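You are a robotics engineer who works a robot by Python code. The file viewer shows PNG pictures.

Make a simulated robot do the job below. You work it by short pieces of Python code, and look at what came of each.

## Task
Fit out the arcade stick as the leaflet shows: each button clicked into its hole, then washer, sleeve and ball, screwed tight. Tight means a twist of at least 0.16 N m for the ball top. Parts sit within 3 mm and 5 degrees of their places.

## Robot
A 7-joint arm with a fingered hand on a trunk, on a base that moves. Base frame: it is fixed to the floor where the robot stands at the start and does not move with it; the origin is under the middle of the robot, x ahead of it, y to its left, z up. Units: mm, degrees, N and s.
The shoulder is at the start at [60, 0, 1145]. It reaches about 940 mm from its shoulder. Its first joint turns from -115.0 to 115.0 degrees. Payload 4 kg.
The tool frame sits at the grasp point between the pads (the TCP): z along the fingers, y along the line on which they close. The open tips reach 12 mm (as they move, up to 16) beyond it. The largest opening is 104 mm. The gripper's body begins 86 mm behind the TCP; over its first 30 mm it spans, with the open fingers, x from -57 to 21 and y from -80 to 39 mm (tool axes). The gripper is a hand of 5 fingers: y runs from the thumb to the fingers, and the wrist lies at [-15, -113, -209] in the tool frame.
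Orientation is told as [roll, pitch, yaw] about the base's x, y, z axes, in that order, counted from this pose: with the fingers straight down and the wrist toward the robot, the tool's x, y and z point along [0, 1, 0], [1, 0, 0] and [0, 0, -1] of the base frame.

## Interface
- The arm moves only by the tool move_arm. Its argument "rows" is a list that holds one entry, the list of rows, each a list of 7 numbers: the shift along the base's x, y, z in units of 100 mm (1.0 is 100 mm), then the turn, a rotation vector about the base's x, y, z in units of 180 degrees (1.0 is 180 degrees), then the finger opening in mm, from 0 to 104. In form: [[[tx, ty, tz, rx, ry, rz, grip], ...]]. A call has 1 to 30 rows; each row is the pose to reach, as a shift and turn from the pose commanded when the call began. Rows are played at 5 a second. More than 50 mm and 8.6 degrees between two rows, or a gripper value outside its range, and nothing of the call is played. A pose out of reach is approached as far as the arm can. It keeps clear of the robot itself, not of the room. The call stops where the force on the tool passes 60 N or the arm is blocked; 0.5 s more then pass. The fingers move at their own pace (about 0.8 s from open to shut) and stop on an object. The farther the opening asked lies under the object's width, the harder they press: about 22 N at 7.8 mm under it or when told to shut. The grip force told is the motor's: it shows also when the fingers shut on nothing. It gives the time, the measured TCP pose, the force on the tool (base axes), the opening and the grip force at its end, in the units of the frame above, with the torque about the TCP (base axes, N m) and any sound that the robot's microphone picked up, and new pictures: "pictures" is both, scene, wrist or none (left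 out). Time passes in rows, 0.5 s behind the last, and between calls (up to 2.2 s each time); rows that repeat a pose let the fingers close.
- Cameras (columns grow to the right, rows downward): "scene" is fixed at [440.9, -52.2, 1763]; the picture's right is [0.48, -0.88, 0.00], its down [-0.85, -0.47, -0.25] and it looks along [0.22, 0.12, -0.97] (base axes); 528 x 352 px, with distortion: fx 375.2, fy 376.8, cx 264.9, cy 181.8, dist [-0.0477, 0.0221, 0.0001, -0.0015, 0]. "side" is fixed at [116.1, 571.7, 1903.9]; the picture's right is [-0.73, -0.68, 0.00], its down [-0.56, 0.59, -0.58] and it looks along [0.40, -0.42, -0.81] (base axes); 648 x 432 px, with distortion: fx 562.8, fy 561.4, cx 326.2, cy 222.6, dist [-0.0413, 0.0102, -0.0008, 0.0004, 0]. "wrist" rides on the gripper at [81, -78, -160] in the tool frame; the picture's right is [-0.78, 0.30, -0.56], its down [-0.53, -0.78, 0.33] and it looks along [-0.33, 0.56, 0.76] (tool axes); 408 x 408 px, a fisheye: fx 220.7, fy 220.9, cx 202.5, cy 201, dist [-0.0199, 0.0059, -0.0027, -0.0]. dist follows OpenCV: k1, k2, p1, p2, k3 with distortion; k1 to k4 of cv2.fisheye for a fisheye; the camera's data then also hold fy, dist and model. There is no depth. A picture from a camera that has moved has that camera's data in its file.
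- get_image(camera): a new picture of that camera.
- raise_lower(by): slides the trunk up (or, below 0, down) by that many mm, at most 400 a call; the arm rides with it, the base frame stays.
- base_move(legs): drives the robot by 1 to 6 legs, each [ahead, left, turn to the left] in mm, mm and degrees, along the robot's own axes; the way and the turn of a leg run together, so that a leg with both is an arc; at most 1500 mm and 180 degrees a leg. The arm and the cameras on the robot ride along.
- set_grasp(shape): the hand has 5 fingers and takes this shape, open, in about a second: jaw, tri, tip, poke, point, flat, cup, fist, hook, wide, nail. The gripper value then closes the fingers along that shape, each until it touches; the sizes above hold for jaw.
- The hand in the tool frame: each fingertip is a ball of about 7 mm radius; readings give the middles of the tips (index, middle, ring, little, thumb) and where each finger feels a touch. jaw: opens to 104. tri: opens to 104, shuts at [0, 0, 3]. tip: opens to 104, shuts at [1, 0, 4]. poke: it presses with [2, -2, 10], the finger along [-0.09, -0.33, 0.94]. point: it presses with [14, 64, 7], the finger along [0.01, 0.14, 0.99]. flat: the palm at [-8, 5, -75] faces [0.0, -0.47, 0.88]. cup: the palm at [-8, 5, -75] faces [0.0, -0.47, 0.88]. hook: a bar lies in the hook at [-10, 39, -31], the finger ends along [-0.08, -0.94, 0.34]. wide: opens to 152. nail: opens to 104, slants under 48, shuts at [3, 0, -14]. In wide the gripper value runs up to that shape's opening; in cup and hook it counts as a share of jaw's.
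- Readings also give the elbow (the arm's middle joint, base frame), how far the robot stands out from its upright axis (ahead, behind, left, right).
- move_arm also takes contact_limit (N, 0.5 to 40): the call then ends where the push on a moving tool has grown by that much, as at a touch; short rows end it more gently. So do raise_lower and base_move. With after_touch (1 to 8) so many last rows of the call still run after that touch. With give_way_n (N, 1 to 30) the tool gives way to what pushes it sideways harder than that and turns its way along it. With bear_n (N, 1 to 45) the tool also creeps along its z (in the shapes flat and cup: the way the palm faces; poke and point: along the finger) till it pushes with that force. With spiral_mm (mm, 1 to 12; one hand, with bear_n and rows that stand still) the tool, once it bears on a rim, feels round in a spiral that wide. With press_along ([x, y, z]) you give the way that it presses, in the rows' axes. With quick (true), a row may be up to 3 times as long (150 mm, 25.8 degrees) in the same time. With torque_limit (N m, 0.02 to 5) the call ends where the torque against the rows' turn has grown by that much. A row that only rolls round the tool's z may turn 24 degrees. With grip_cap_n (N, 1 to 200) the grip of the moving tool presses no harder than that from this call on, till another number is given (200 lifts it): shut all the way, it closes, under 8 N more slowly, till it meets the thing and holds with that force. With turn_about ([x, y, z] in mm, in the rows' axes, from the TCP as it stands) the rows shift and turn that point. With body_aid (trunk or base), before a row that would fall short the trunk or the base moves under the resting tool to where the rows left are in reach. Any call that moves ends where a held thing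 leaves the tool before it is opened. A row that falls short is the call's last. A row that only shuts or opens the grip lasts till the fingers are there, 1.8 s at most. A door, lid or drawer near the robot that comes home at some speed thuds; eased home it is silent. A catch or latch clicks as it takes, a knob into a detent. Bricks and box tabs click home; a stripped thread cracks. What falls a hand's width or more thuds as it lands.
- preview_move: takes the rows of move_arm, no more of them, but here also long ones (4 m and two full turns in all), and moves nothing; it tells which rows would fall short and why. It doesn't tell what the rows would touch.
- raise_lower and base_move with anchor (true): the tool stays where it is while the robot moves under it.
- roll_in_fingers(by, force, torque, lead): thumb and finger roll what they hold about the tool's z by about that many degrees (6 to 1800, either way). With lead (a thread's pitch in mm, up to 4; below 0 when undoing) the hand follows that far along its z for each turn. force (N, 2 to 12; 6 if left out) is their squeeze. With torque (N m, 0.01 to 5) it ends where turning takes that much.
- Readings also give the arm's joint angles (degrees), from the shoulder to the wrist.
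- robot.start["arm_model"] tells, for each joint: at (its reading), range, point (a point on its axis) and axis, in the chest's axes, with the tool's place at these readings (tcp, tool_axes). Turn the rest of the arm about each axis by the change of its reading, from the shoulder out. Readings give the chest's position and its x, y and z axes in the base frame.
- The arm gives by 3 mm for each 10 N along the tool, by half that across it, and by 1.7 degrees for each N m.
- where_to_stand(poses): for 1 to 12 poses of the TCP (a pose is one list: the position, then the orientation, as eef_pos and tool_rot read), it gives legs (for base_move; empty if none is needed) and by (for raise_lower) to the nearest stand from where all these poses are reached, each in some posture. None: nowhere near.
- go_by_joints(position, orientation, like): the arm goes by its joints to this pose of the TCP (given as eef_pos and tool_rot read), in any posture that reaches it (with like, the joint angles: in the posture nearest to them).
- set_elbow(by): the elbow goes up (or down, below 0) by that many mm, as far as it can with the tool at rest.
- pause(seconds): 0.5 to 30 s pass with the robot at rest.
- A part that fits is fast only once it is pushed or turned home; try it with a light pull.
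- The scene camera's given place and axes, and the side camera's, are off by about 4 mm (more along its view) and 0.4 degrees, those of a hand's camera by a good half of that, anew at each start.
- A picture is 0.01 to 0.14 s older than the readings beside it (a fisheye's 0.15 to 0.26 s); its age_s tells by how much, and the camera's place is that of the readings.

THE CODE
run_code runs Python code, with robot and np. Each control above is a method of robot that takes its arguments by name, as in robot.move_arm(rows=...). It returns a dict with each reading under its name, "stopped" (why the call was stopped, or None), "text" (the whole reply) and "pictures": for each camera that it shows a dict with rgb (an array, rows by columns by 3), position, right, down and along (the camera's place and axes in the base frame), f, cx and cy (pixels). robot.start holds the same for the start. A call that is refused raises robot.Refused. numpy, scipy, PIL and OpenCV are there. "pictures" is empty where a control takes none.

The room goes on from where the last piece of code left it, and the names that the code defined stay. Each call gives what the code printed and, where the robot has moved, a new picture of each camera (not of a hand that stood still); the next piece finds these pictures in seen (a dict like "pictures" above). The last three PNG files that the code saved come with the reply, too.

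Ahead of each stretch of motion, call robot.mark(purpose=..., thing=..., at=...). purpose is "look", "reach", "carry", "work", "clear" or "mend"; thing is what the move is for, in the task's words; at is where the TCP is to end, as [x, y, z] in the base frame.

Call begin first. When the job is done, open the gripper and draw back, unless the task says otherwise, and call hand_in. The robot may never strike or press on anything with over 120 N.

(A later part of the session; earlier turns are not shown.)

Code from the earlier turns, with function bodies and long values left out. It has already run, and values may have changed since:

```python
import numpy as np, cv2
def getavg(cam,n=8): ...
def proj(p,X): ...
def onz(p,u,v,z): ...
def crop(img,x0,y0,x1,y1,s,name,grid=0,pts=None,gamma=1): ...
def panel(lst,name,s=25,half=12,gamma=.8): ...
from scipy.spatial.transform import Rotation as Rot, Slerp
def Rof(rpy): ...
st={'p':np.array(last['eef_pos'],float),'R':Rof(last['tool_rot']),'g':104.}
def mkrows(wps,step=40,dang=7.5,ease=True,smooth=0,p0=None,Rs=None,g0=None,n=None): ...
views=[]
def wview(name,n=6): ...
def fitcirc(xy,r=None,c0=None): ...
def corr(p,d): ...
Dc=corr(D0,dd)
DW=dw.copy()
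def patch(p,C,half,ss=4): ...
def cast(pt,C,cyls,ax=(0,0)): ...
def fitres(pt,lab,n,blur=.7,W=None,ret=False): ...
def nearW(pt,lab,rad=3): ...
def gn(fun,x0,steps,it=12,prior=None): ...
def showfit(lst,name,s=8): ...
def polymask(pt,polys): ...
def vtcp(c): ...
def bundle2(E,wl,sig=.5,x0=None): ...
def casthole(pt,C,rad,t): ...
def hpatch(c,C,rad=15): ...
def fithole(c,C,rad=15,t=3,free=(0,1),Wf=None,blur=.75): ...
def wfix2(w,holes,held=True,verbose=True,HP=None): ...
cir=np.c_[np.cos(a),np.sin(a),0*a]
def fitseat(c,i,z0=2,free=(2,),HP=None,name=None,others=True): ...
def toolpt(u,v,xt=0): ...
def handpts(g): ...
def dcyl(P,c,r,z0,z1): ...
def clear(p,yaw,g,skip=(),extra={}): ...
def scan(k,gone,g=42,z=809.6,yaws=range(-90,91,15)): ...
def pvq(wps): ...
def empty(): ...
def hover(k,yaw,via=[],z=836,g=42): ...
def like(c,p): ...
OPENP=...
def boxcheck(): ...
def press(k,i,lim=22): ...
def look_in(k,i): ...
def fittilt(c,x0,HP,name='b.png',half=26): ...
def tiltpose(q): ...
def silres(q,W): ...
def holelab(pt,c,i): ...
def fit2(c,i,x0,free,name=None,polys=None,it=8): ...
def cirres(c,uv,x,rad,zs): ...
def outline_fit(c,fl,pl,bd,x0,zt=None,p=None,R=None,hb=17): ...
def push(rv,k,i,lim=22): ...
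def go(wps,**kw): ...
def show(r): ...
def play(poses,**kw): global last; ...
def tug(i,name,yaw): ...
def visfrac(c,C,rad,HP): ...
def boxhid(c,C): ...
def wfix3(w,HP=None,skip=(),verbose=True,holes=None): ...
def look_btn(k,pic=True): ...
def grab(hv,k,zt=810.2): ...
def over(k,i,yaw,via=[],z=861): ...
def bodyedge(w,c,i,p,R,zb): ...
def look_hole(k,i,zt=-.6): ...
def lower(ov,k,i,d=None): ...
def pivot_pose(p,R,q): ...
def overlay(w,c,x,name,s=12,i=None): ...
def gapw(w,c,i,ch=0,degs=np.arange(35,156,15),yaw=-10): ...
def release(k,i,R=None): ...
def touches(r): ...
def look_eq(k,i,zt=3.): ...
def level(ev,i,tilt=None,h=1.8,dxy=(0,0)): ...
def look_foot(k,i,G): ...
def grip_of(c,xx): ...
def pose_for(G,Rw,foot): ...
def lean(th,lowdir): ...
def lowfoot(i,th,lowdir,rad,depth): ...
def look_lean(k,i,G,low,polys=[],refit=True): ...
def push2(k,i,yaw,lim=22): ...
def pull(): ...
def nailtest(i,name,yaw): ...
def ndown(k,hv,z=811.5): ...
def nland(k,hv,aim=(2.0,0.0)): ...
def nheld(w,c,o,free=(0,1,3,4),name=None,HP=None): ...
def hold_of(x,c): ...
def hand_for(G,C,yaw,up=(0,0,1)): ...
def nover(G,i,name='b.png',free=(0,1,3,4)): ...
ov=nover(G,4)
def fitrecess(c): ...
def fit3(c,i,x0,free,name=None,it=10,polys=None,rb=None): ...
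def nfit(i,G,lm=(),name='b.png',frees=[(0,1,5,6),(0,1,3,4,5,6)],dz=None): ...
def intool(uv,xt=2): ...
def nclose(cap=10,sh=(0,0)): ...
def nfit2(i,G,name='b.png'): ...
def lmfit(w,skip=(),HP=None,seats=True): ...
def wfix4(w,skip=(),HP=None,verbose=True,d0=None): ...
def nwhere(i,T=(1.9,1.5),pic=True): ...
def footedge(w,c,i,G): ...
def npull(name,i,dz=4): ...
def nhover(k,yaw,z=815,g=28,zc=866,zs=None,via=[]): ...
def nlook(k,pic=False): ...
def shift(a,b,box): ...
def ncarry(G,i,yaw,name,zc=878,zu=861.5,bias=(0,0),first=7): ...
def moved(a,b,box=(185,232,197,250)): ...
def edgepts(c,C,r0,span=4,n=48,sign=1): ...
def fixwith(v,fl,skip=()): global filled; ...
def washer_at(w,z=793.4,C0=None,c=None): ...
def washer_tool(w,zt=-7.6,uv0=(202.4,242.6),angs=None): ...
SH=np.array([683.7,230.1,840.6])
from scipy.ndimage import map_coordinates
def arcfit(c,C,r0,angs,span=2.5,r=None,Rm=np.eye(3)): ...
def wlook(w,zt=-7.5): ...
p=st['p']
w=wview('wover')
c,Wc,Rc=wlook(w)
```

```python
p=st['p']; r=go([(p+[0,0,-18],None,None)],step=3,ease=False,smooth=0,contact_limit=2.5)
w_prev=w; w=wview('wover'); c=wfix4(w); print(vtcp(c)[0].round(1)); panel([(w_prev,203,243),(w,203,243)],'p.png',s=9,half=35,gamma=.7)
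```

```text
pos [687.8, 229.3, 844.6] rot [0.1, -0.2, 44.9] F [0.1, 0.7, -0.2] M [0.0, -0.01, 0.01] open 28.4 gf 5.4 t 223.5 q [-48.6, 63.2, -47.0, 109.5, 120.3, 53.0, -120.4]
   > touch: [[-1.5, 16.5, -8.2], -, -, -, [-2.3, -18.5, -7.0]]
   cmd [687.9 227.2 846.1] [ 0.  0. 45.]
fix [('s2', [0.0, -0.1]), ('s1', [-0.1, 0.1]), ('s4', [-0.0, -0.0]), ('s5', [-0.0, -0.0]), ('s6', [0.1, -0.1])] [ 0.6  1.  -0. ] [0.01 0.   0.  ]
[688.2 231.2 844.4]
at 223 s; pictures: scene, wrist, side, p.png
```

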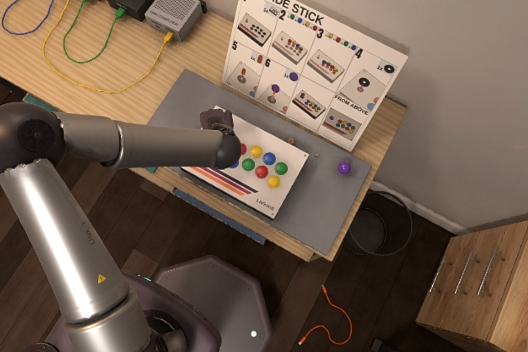

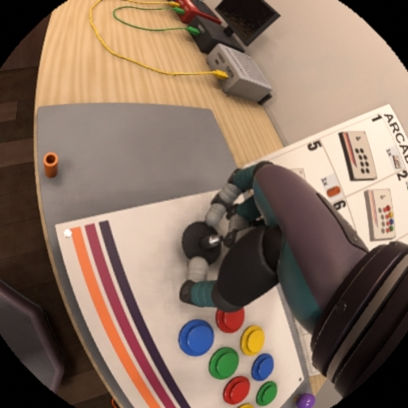

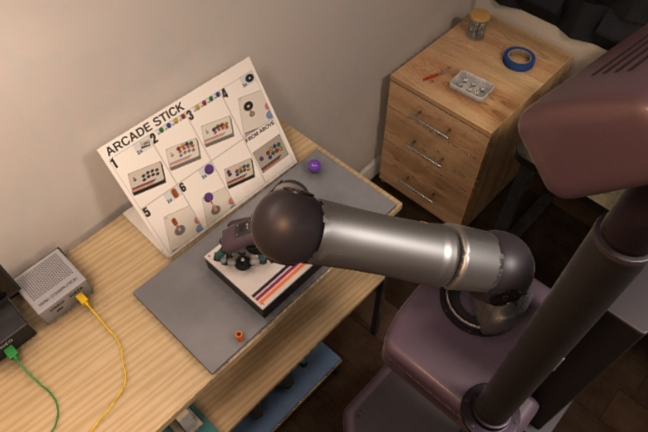

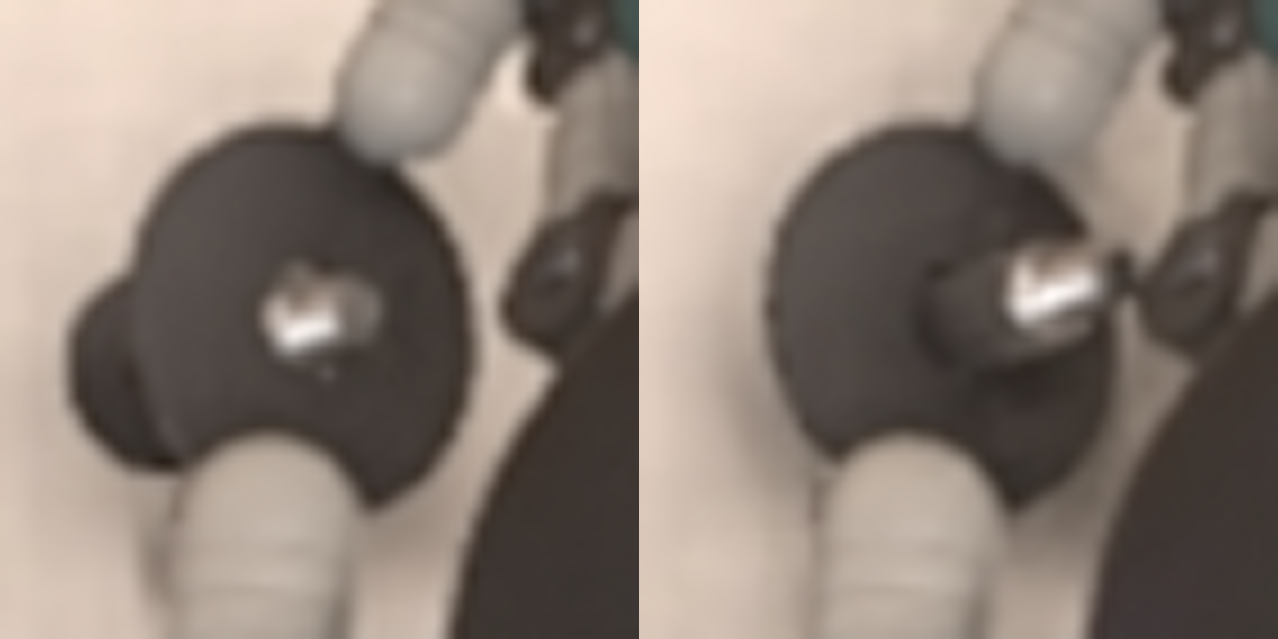

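```python
wv=[v for v in views if v['name']=='wover']; cs=[wfix4(wv[0],verbose=False),wfix4(wv[-1],verbose=False),fixwith(ov[0],[0,1,2,3],(4,)),like(Dc,getavg('side'))]
SL=np.array([582,340,816.4]); ims=[]
def fitsleeve(c,C,rad=7,h=24.4,rin=4.9,free=(0,1),half=18,W0=None,name=None,ax=(0,0)):
    x=np.r_[C,rad,h,ax].astype(float); pt=patch(c,x[:3]-[0,0,h/2],half); free=list(free)
    def L(z):
        l=cast(pt,z[:3],[(z[3],-z[4],0),(rin,0,.01)],z[5:7]); return np.array([0,1,2,2,3])[l]
    for rep in range(2):
        W=nearW(pt,L(x),3 if rep==0 else 2)
        if W0 is not None: W=W*W0(pt)
        def f(y):
            z=x.copy(); z[free]=y; return fitres(pt,L(z),4,W=W)
        y,e=gn(f,x[free],np.array([.3,.3,.3,.2,.5,1,1])[free],8); x[free]=y
    if name: showfit([(pt,fitres(pt,L(x),4,W=W,ret=True)[1]*W[...,None])],name,10)
    return x,round(e,3)
for k,cv in enumerate(cs):
    x,e=fitsleeve(cv,SL,half=18 if k<3 else 10); x,e=fitsleeve(cv,x[:3],free=(0,1,3,4),half=18 if k<3 else 10,name='t%d.png'%k if k in(1,2) else None); print(x.round(1),e)
```

```text
[582.  341.2 816.4   7.   26.1   0.    0. ] 0.013
[582.  340.1 816.4   6.9  26.2   0.    0. ] 0.015
[581.5 339.2 816.4   6.9  26.1   0.    0. ] 0.013
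[582.4 340.5 816.4   7.8  25.4   0.    0. ] 0.014
at 223 s; pictures: t1.png, t2.png
```

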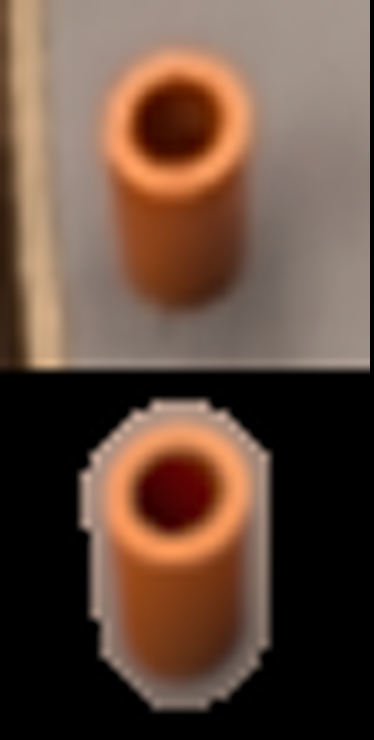

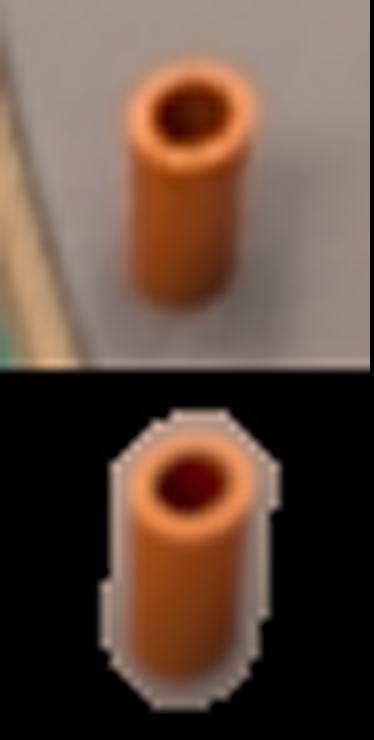

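```python
SL=np.array([581.8,339.4,818.0])
robot.mark(purpose='clear',thing='washer',at=[688,227,885])
p=st['p']; R=Rof([0,0,55]); t=SL-[0,1.5,0]
wps=[([p[0],p[1],888],None,44),([t[0],t[1],880],R,48),([t[0],t[1],852],None,48)]
pvq(wps+[([t[0],t[1],812],None,48)])
r=go([([p[0],p[1],856],None,44)],pre=[44,44],n=2,ease=False); w=wview('wrel'); crop(w['rgb'],160,205,240,285,8,'w.png',10,gamma=.7)
```

```text
preview: every row is in reach
pos [688.3, 229.5, 854.1] rot [0.0, -0.3, 44.9] F [0.6, 0.9, -0.1] M [0.0, 0.0, 0.01] open 43.4 gf 0.0 t 225.3 q [-49.0, 61.8, -47.6, 110.0, 119.0, 52.8, -119.7]
   cmd [687.9 227.2 856. ] [ 0.  0. 45.]
at 225 s; pictures: scene, wrist, side, w.png
```

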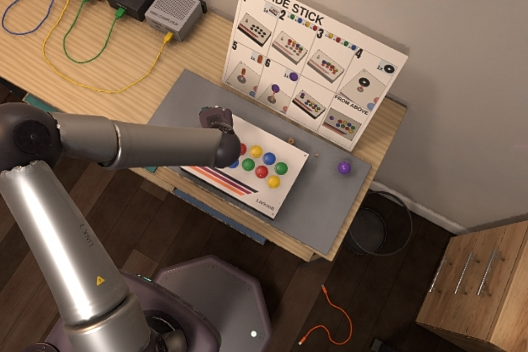

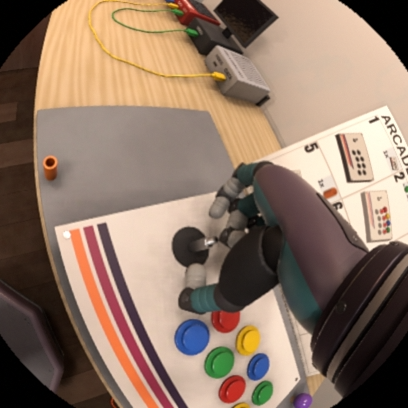

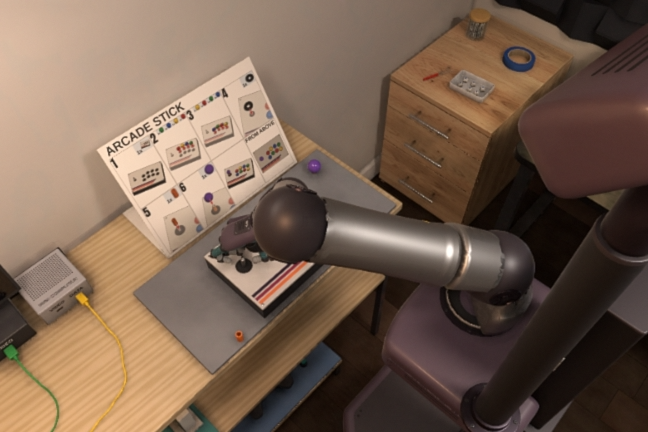

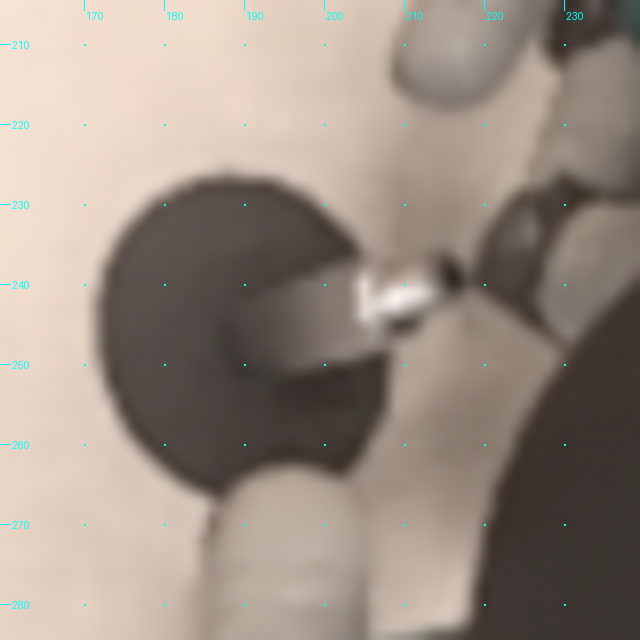

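```python
c=wfix4(w); vrel=(w,c)
print(arcfit(c,SH+[0,0,.3],19.05,np.arange(80,215,6),r=None),arcfit(c,SH+[0,0,1.5],19.05,np.arange(20,70,5),r=19.05))
robot.mark(purpose='reach',thing='sleeve',at=[582,338,815])
p=st['p']; R=Rof([0,0,55]); t=SL-[0,1.5,0]
wps=[([p[0],p[1],890],None,44),([t[0],t[1],878],R,48),([t[0],t[1],850],None,48)]
r=go(wps,smooth=.6)
r=robot.set_grasp(shape='tip'); last=r; st['g']=104.; show(r); print(r['fingertips'])
w=wview('sl'); c=wfix4(w,HP=OPENP); x,e=fitsleeve(c,SL,h=26,half=26,name='b.png'); p,R=vtcp(c); print(x.round(1),e,'vtcp',p.round(1),'in tool',(R.T@(x[:3]-p)).round(1))
```

```text
fix [('s2', [0.5, -0.4]), ('s1', [0.2, 0.1]), ('s4', [-0.3, 0.2]), ('s5', [-0.2, -0.0]), ('s6', [0.0, -0.6])] [ 0.2  2.8 -0.8] [ 0.03 -0.04  0.05]
(array([683.85550332, 231.77398711, 840.9       ]), 19.24, 0.06) (array([684.28996794, 231.8861788 , 842.1       ]), 19.05, 0.09)
pos [582.1, 338.3, 849.1] rot [-0.2, 0.0, 54.7] F [0.1, 0.5, 0.0] M [0.0, 0.04, -0.01] open 47.5 gf 0.0 t 227.1 q [-68.8, 58.0, -44.3, 118.9, 128.1, 47.4, -124.2]
   cmd [581.8 337.9 850. ] [ 0.  0. 55.]
pos [582.2, 338.3, 849.1] rot [-0.2, 0.0, 54.7] F [-0.1, 0.3, -0.7] M [-0.01, 0.01, -0.05] open 92.4 gf 0.1 t 228.0 q [-68.7, 58.0, -44.3, 118.9, 128.1, 47.4, -124.2]
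[[0.1, 57.9, 1.7], [-8.9, -4.0, -47.1], [-25.1, -6.7, -56.3], [-36.9, -7.6, -61.9], [0.9, -57.9, 1.6]]
fix [('s4', [0.0, -0.2])] [ 0.2  0.7 -0. ] [ 0.01 -0.    0.  ]
[582.7 339.6 818.    7.   26.    0.    0. ] 0.013 vtcp [583.6 340.5 849.1] in tool [ 0.3 -1.3 31.1]
at 228 s; pictures: scene, wrist, side, b.png
```

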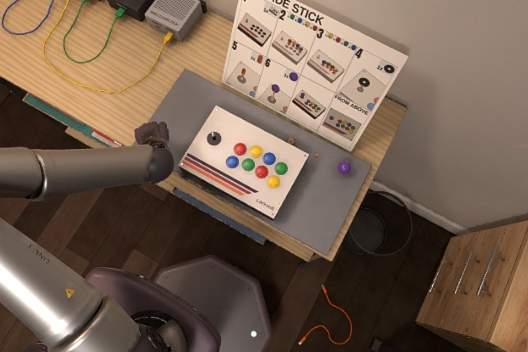

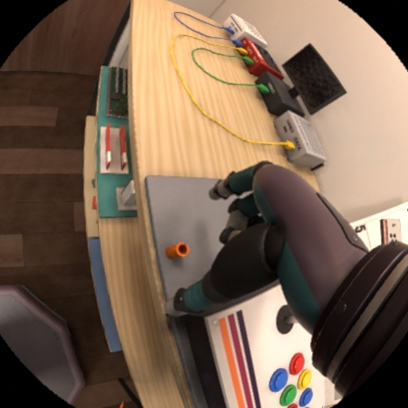

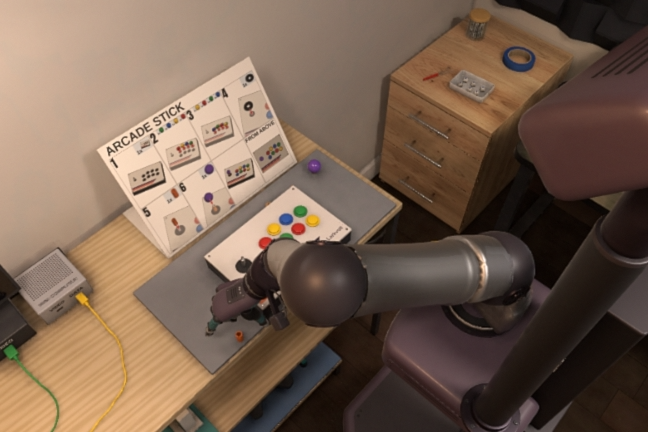

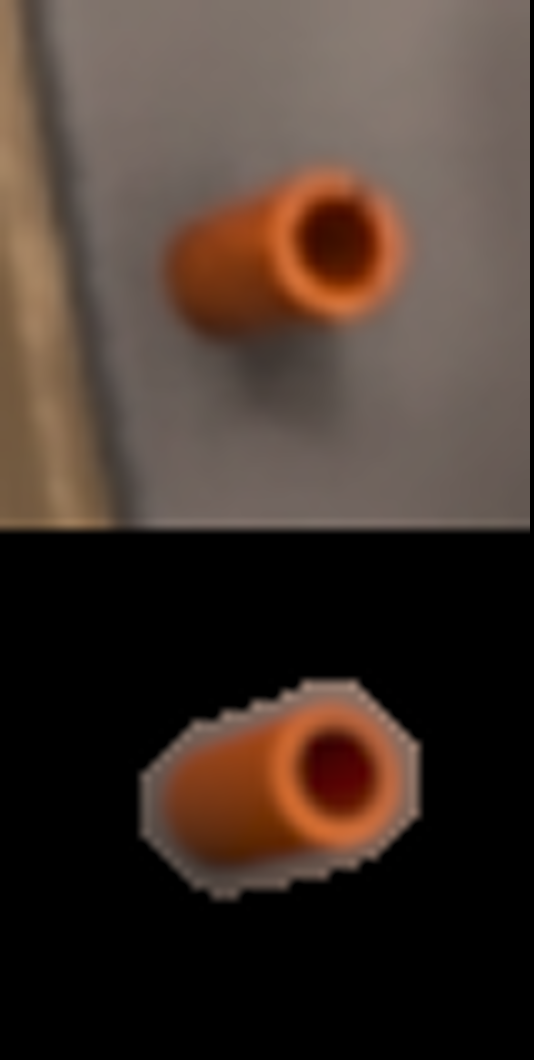

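```python
SL=x[:3].copy(); R=st['R']; d=SL-R@np.array([.5,-.3,0])-p; d[2]=0; t=st['p']+d*.8; z=st['p'][2]-p[2]
r=go([([t[0],t[1],830+z],None,32),([t[0],t[1],815+z],None,26)],step=11,smooth=.3); print(r['fingertips'][0],r['fingertips'][4])
w=wview('sl'); c=wfix4(w,HP=OPENP); p,R=vtcp(c); print(p.round(1))
crop(w['rgb'],165,210,235,280,10,'w.png',10,gamma=.7,pts=np.vstack([proj(c,SL+7*cir[::3]),proj(c,SL-[0,0,26]+7*cir[::3])]))
```

```text
pos [582.6, 339.3, 814.1] rot [-0.1, 0.0, 54.7] F [-0.9, 0.2, -0.6] M [0.01, -0.01, 0.0] open 31.2 gf 5.5 t 231.6 q [-67.6, 64.1, -41.9, 117.0, 134.2, 49.6, -127.5]
   cmd [581.5 337.1 815.9] [ 0.  0. 55.]
[1.2, 15.4, 3.2] [-0.1, -23.5, 3.1]
[582.4 340.1 813.7]
at 232 s; pictures: scene, wrist, side, w.png
```

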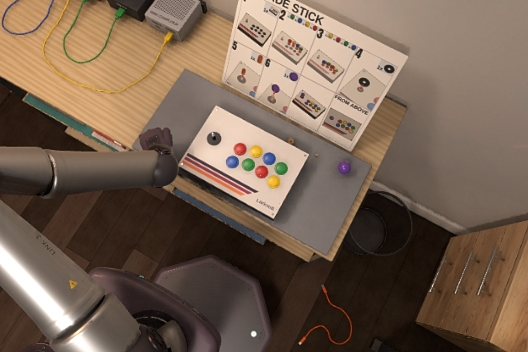

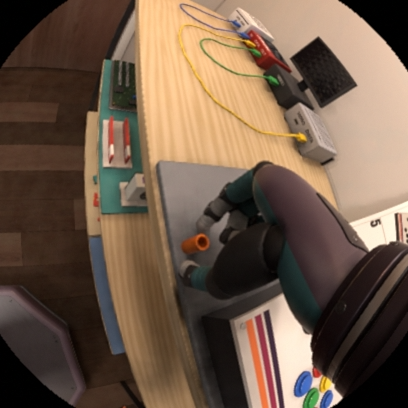

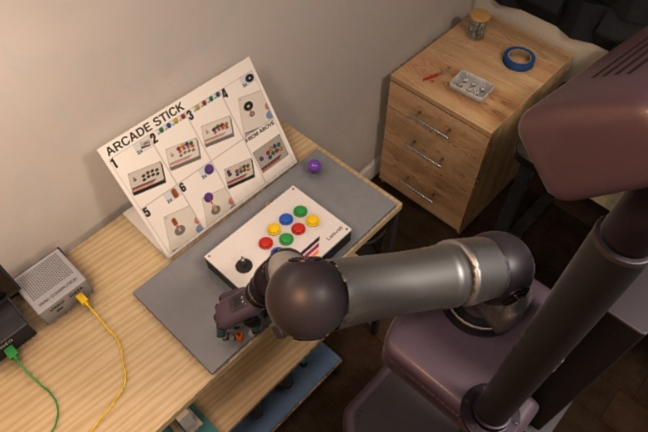

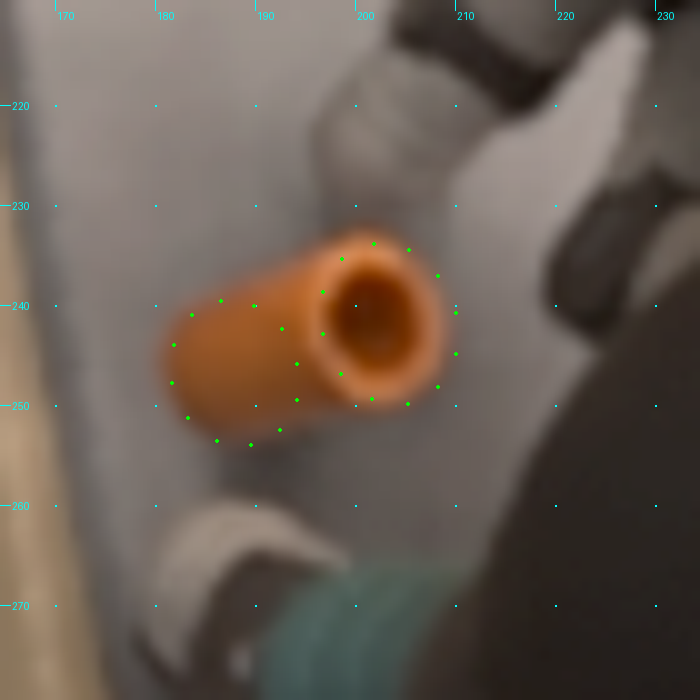

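```python
w=wview('sl'); c=corr(w,DW); p,R=vtcp(c)
x,e=fitsleeve(c,SL,h=26,half=22,name='b.png'); x,e=fitsleeve(c,x[:3],h=26,half=22,name='b.png'); print(x.round(1),e,'vtcp',p.round(1),'in tool',(R.T@(x[:3]-p)).round(1))
x2,e=fitsleeve(c,x[:3],h=26,half=22,free=(0,1,5,6)); print(x2.round(1),e)
r=robot.get_image(camera='wrist'); print(r['text'][:600])
panel([(views[-2],197,243),(w,197,243)],'p.png',s=9,half=35,gamma=.7)
```

```text
[581.3 339.9 818.    7.   26.    0.    0. ] 0.017 vtcp [582.4 340.1 813.7] in tool [ 0.7 -0.8 -4.3]
[581.2 339.9 818.    7.   26.   -1.5  -1.6] 0.016
taken
at 232 s; pictures: b.png, p.png
```

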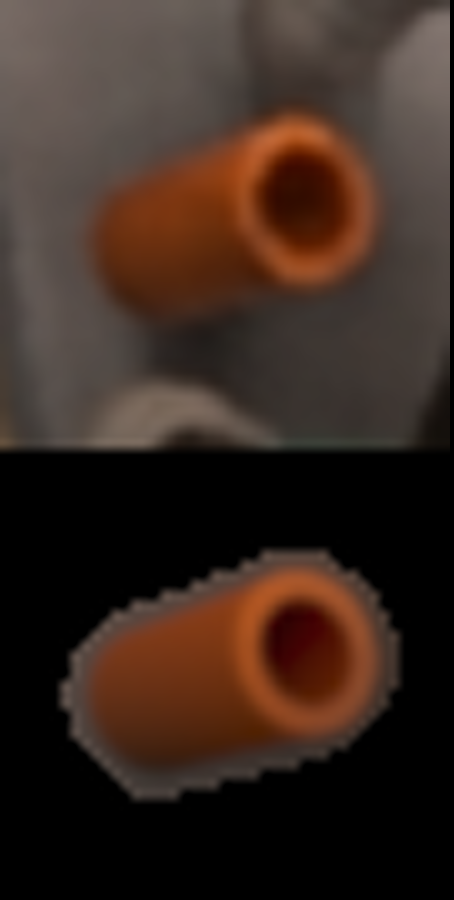

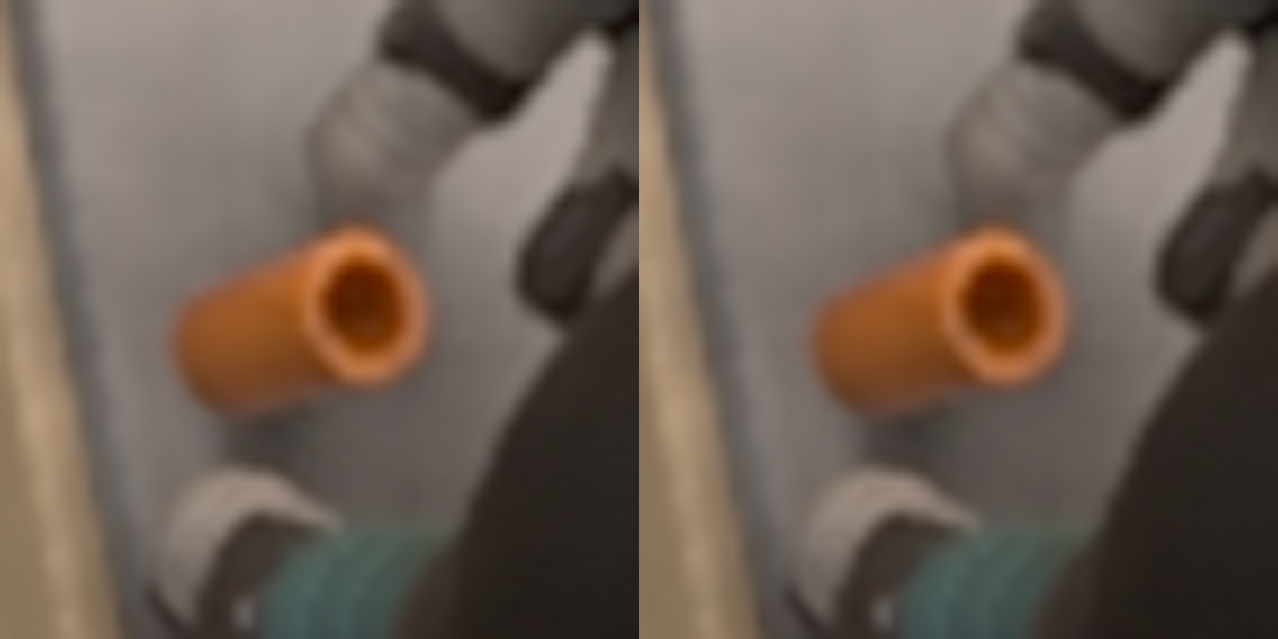

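```python
SL=x[:3].copy()
r=play([(st['p'],st['R'],24)],grip_cap_n=10); show(r); T=np.array(r['fingertips']); print(T[[0,4]])
if abs(T[0,1]+T[4,1]+1.2)<3.5:
    r=play([(st['p'],st['R'],4)],grip_cap_n=10); show(r); print(np.array(r['fingertips'])[[0,4]])
w_prev=w; w=wview('sl'); panel([(w_prev,197,243),(w,197,243)],'p.png',s=9,half=35,gamma=.7)
```

```text
pos [582.6, 339.3, 814.4] rot [-0.2, 0.0, 54.7] F [-0.6, -0.3, 0.0] M [-0.02, -0.06, 0.02] open 23.8 gf 0.1 t 232.4 q [-67.6, 64.0, -41.9, 117.0, 134.1, 49.6, -127.5]
   > mean force: [0.04, 0.27, -0.44]
[[  1.6  19.4   4.1]
 [ -0.3 -20.4   3.2]]
pos [582.6, 339.3, 814.4] rot [-0.2, 0.0, 54.7] F [-0.2, -0.1, 0.1] M [0.03, 0.0, 0.02] open 9.9 gf 10.4 t 233.8 q [-67.6, 64.0, -41.9, 117.0, 134.1, 49.6, -127.5]
   > mean force: [-0.21, 0.12, 0.22]
   > touch: [[1.2, 7.0, 3.9], -, -, -, [0.2, -6.1, 3.5]]
[[  1.2  11.8   3.3]
 [ -0.7 -12.    2.9]]
at 234 s; pictures: scene, wrist, side, p.png
```

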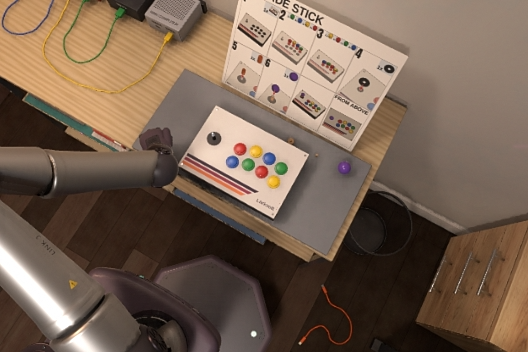

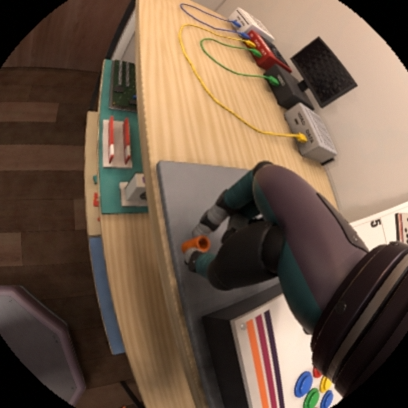

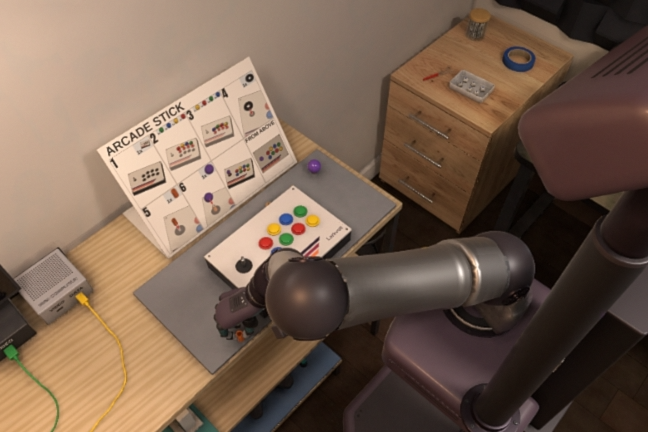

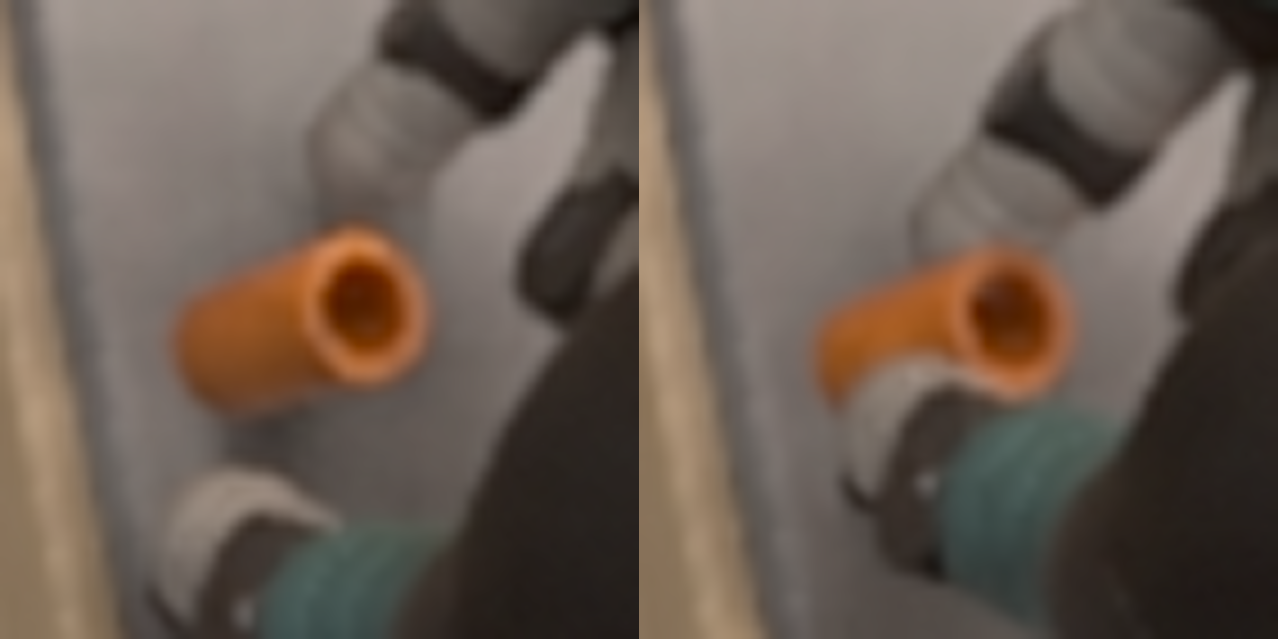

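```python
SH=np.array([683.9,230.2,840.6])
robot.mark(purpose='carry',thing='sleeve',at=[684,227,864])
oS=np.array([.2,-1.0,-4.3])
p=st['p']; Rt=Rof([0,0,45]); t=np.array([*SH[:2],880.5+26])-Rt@oS-[.1,3.0,-1.5]
wps=[([p[0],p[1],900],None,None),([t[0],t[1],912],Rt,None),(t,None,None)]
if pvq(wps):
    rows,P,R,g=mkrows(wps,step=30,smooth=.5,p0=p+[0,0,16])
    ps=[(p+[0,0,6],st['R'],4),(p+[0,0,16],st['R'],4)]+[(p+[0,0,16]+100*np.array(x[:3]),Rot.from_rotvec(np.pi*np.array(x[3:6])).as_matrix()@st['R'],4) for x in rows]
    r=play(ps); show(r); print(st['p'])
w=wview('sl'); crop(w['rgb'],150,210,230,285,10,'w.png',10,gamma=.7)
```

```text
preview: every row is in reach
pos [685.3, 228.7, 901.2] rot [-0.2, 0.0, 45.0] F [0.1, -0.5, 0.3] M [0.0, 0.03, 0.02] open 9.9 gf 9.8 t 236.6 q [-51.4, 54.7, -51.2, 111.9, 111.0, 51.6, -114.6]
   > touch: [[1.1, 7.8, 3.8], -, -, -, [0.9, -6.1, 3.4]]
[684.64852814 227.76568542 903.7       ]
at 237 s; pictures: scene, wrist, side, w.png
```

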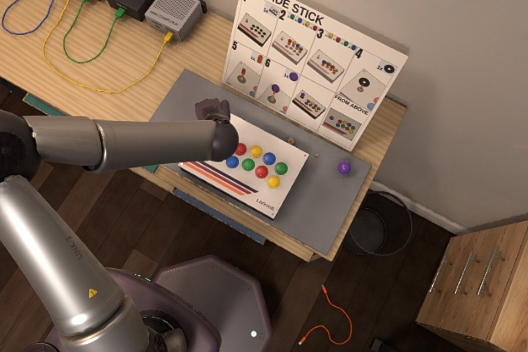

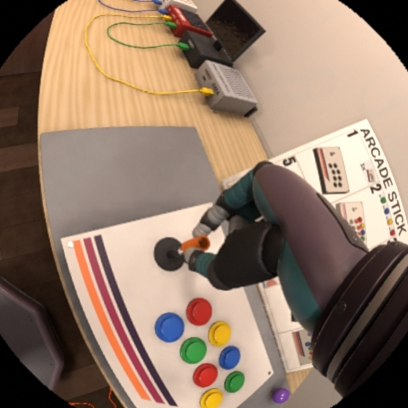

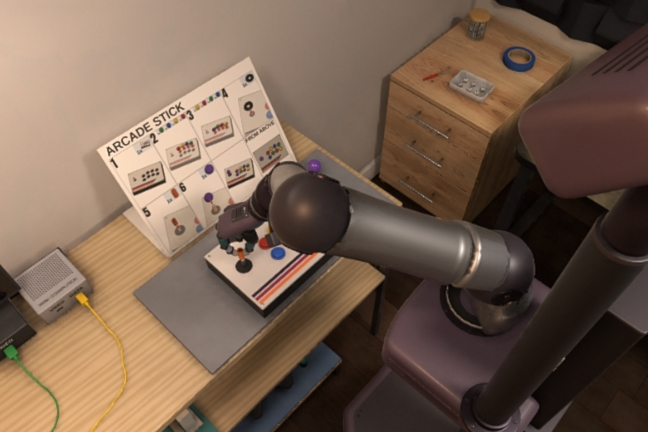

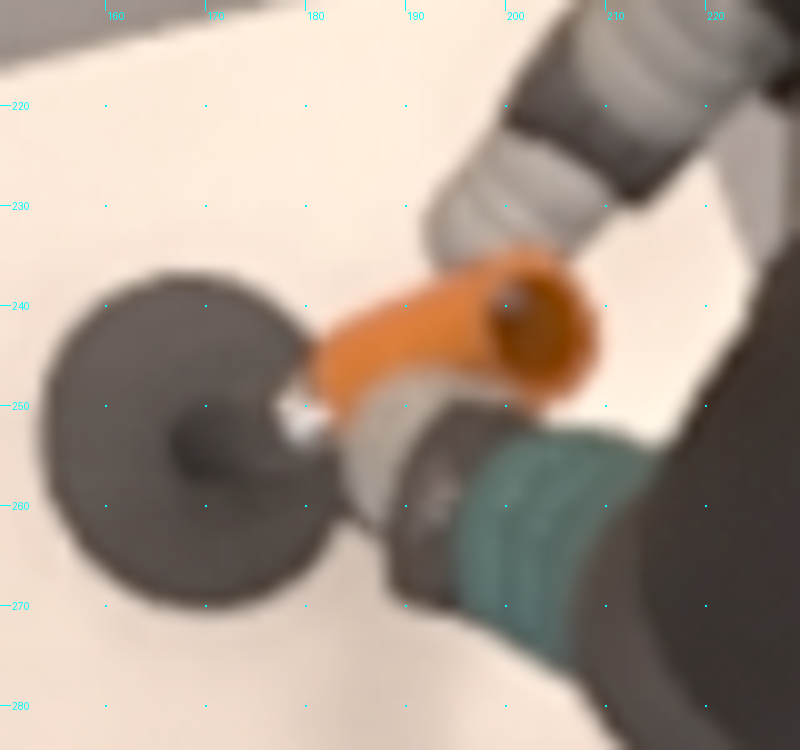

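```python
TP=[(182,258),(184,250),(189,245),(196,245),(202,250),(214,250),(224,232),(221,218),(212,232),(205,235),(200,233),(192,237),(190,231),(199,219),(210,200),(228,170),(254,158),(408,150),(408,408),(300,408),(276,284),(250,294),(222,292),(204,278),(187,271)]
THM=[(182,258),(184,250),(189,245),(196,245.5),(201,249.5),(206,251),(216,251),(216,280),(187,271)]
def chroma(c):
    I=(c['rgbf']/255)**2.2; g=np.clip((I[...,0]-1.45*I[...,2])/(I[...,0]+.02),0,1)
    q=dict(c); q['rgbf']=np.repeat(255*(g[...,None]*.8+.1)**(1/2.2),3,2); return q
def fitsl(c,x0,free,name=None,polys=[THM]):
    x=np.array(x0,float); free=list(free); cc=chroma(c); pt=patch(cc,x[:3]-[0,0,13],22)
    L=lambda z:(cast(pt,z[:3],[(6.95,-26,0)],z[3:5])>0).astype(int)
    for rep in range(2):
        W=nearW(pt,L(x),3)*polymask(pt,polys)
        def f(y):
            z=x.copy(); z[free]=y; return fitres(pt,L(z),2,W=W)
        y,e=gn(f,x[free],np.array([.3,.3,.3,1,1])[free],8); x[free]=y
    if name: showfit([(pt,fitres(pt,L(x),2,W=W,ret=True)[1]*W[...,None])],name,9)
    a=Rot.from_rotvec(np.radians([x[3],x[4],0])).apply([0,0,1]); return x,x[:3]-26*a,e
def slook(w):
    c=wfix4(w,HP=TP); p,R=vtcp(c); print('vtcp',p.round(1),'raw',vtcp(corr(w,DW))[0].round(1),'eef',w['tcp'],'cmd',st['p'].round(1))
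    print('washer',arcfit(c,SH+[0,0,.3],19.05,np.arange(90,240,6),r=19.15))
    for fr in [(0,1),(0,1,3,4)]:
        x,F,e=fitsl(c,[*(p+R@oS),0,0],fr,name='b.png'); print(round(e,3),'top',(x[:3]-SH).round(1),'tilt',x[3:].round(1),'foot',(F-SH).round(1),'in tool',(R.T@(x[:3]-p)).round(1),(R.T@(F-p)).round(1))
    Rm=Rot.from_rotvec(np.radians([x[3],x[4],0])).as_matrix()
    crop(w['rgb'],160,225,215,270,16,'a.png',10,gamma=.7,pts=np.vstack([proj(c,x[:3]+6.95*cir[::3]@Rm.T),proj(c,F+6.95*cir[::3]@Rm.T),proj(c,SH+[0,0,27.8]+4.5*cir[::4]),proj(c,SH+[0,0,1.5]+4.5*cir[::4])]))
    return c,x,F
c,x,F=slook(w)
```

```text
fix [('s0', [0.1, 0.1]), ('s2', [0.1, -0.3]), ('s3', [0.2, -0.6]), ('s1', [-0.2, 0.1]), ('s4', [0.0, 0.1]), ('s5', [0.0, -0.1]), ('s6', [-0.0, -0.3])] [-0.   3.6 -0.3] [ 0.03 -0.02  0.02]
vtcp [685.3 232.6 901.1] raw [685.4 228.9 901.5] eef [685.3 228.7 901.2] cmd [684.6 227.8 903.7]
washer (array([683.82655885, 230.81433736, 840.9       ]), 19.15, 0.07)
0.026 top [ 1.   1.9 64.8] tilt [0. 0.] foot [ 1.   1.9 38.8] in tool [-0.  -0.7 -4.3] [ 0.  -0.7 21.7]
0.024 top [ 1.8  2.1 64.8] tilt [-2.   5.7] foot [-0.8  1.2 39. ] in tool [-0.4  0.1 -4.3] [ 0.8 -2.4 21.6]
at 237 s; pictures: b.png, a.png
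```

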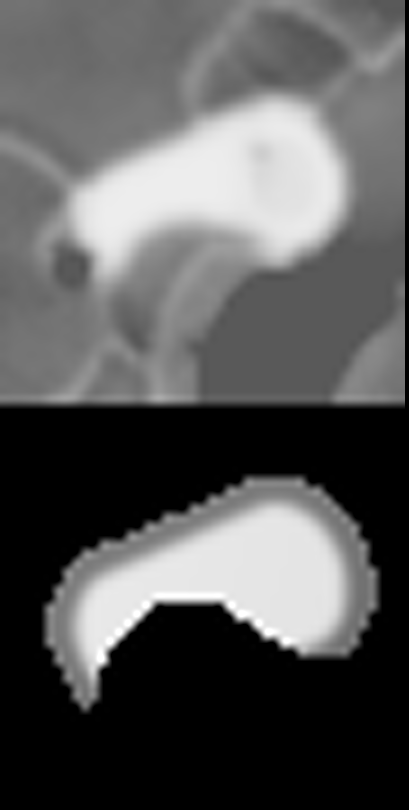

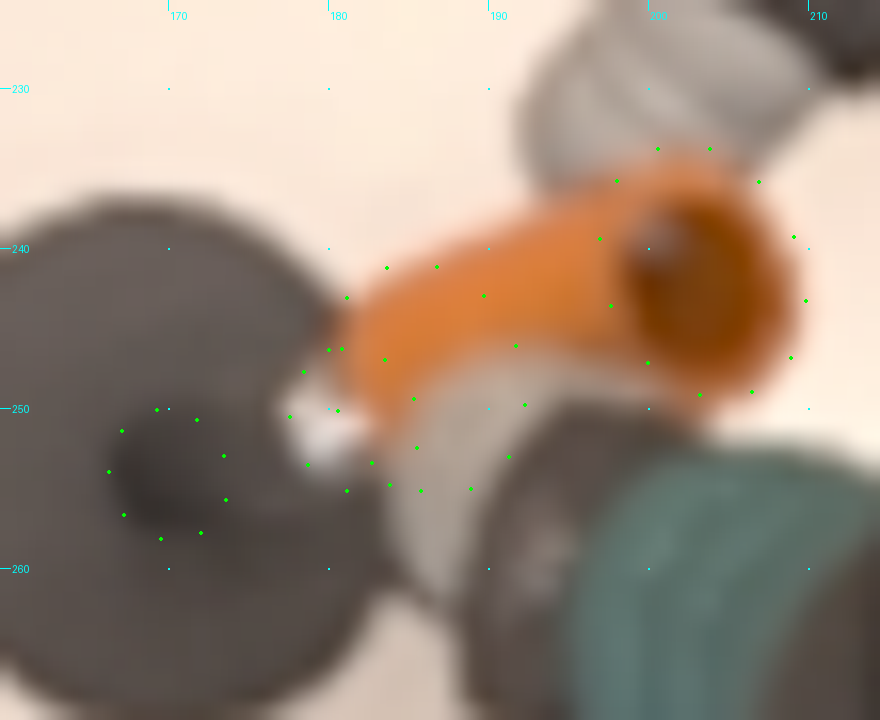

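```python
p=st['p']; r=go([(p+[-.7,-1.4,-1.5],None,None),(p+[-.7,-1.4,-8.0],None,None)],step=2.5,ease=False,smooth=0,contact_limit=1.5)
w_prev=w; w=wview('sl'); c,x,F=slook(w)
```

```text
pos [685.9, 227.7, 893.9] rot [-0.2, 0.0, 45.0] F [0.6, -0.9, 0.1] M [0.01, -0.02, -0.03] open 9.8 gf 9.7 t 238.0 q [-50.8, 55.8, -50.5, 111.8, 112.4, 51.7, -115.8]
   > touch: [[0.9, 6.5, 4.6], -, -, -, [0.7, -5.2, 2.9]]
   cmd [683.9 226.4 895.7] [ 0.  0. 45.]
fix [('s0', [-0.0, 0.0]), ('s2', [0.0, -0.3]), ('s3', [0.0, -0.5]), ('s1', [-0.0, 0.1]), ('s4', [0.0, 0.1]), ('s5', [-0.0, -0.1]), ('s6', [-0.0, -0.3])] [ 0.   2.1 -0.3] [ 0.03 -0.02  0.01]
vtcp [685.2 230.5 893.6] raw [685.2 228.4 893.9] eef [685.9 227.7 893.9] cmd [683.9 226.4 895.7]
washer (array([683.8936408 , 230.83504274, 840.9       ]), 19.15, 0.07)
0.025 top [-0.1  0.1 57.3] tilt [0. 0.] foot [-0.1  0.1 31.3] in tool [ 0.8 -1.2 -4.3] [ 0.9 -1.2 21.7]
0.018 top [ 0.8  0.1 57.3] tilt [-0.   6.8] foot [-2.3  0.  31.5] in tool [ 0.2 -0.6 -4.3] [ 2.4 -2.8 21.5]
at 238 s; pictures: scene, wrist, side, b.png, a.png
```

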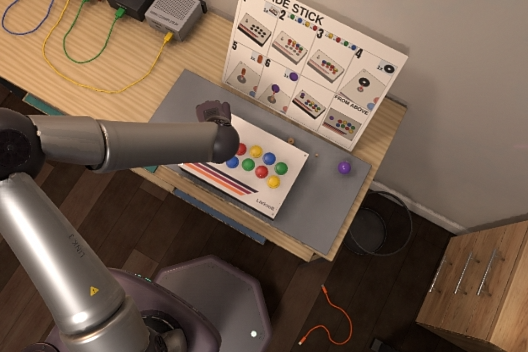

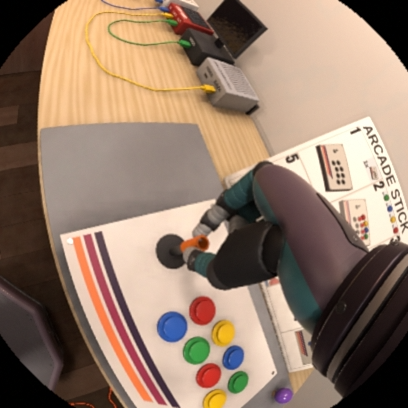

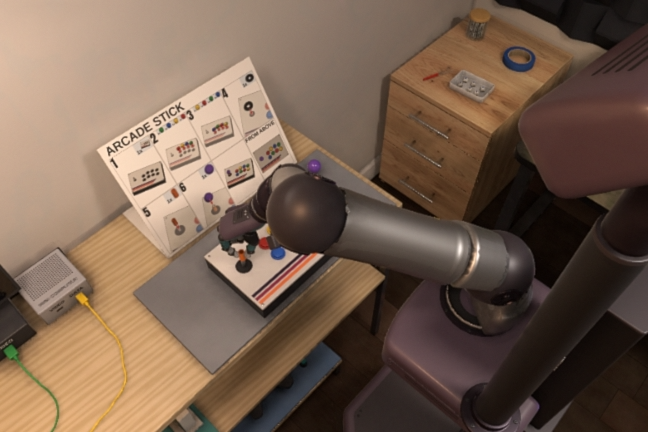

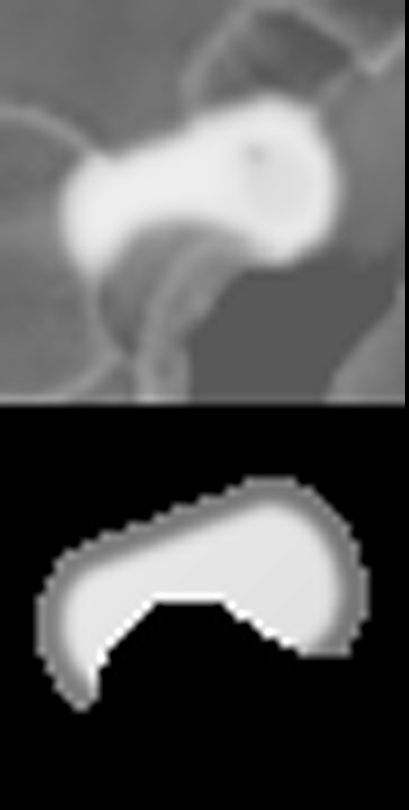

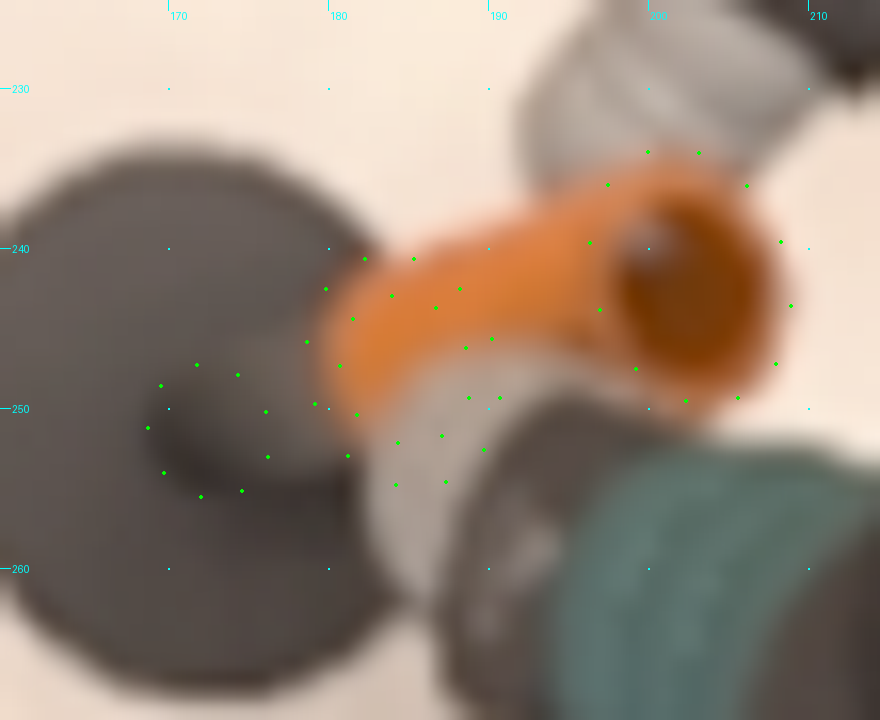

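```python
p=st['p']; r=go([(p+[0,0,-32],None,None)],step=3,ease=False,smooth=0,contact_limit=2.5)
w_prev=w; w=wview('sl'); c,x,F=slook(w); panel([(w_prev,192,246),(w,192,246)],'b.png',s=10,half=32,gamma=.7)
```

```text
pos [684.5, 229.2, 864.5] rot [-0.2, 0.0, 45.0] F [-0.4, 0.9, 0.9] M [0.03, 0.0, 0.0] open 9.8 gf 10.2 t 241.0 q [-49.3, 59.7, -47.8, 111.1, 117.4, 52.0, -119.5]
   > touch: [[0.5, 7.0, 4.1], -, -, -, [-0.6, -6.1, 3.4]]
   > stopped in row 11: the force on the tool changed by as much as was asked; the commanded pose now lies on the row's line, as far along as the tool got
   cmd [684.5 229.2 864.5] [-0.2  0.  45. ]
fix [('s0', [-0.0, 0.1]), ('s2', [-0.0, -0.2]), ('s3', [0.1, -0.5]), ('s1', [-0.0, 0.0]), ('s4', [-0.1, 0.0]), ('s5', [-0.1, -0.0]), ('s6', [-0.0, -0.4])] [ 1.6  1.7 -0.3] [ 0.03 -0.02  0.02]
vtcp [684.4 230.9 863.6] raw [682.8 229.1 863.9] eef [684.5 229.2 864.5] cmd [684.5 229.2 864.5]
washer (array([683.87002527, 230.82294733, 840.9       ]), 19.15, 0.07)
0.058 top [-0.6  0.7 27.3] tilt [0. 0.] foot [-0.6  0.7  1.3] in tool [ 0.7 -0.8 -4.3] [ 0.8 -0.8 21.7]
0.058 top [ 1.4  0.5 27.3] tilt [0.6 6. ] foot [-1.3  0.7  1.4] in tool [-0.9  0.5 -4.3] [ 1.3 -1.3 21.6]
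at 241 s; pictures: scene, wrist, side, a.png, b.png
```

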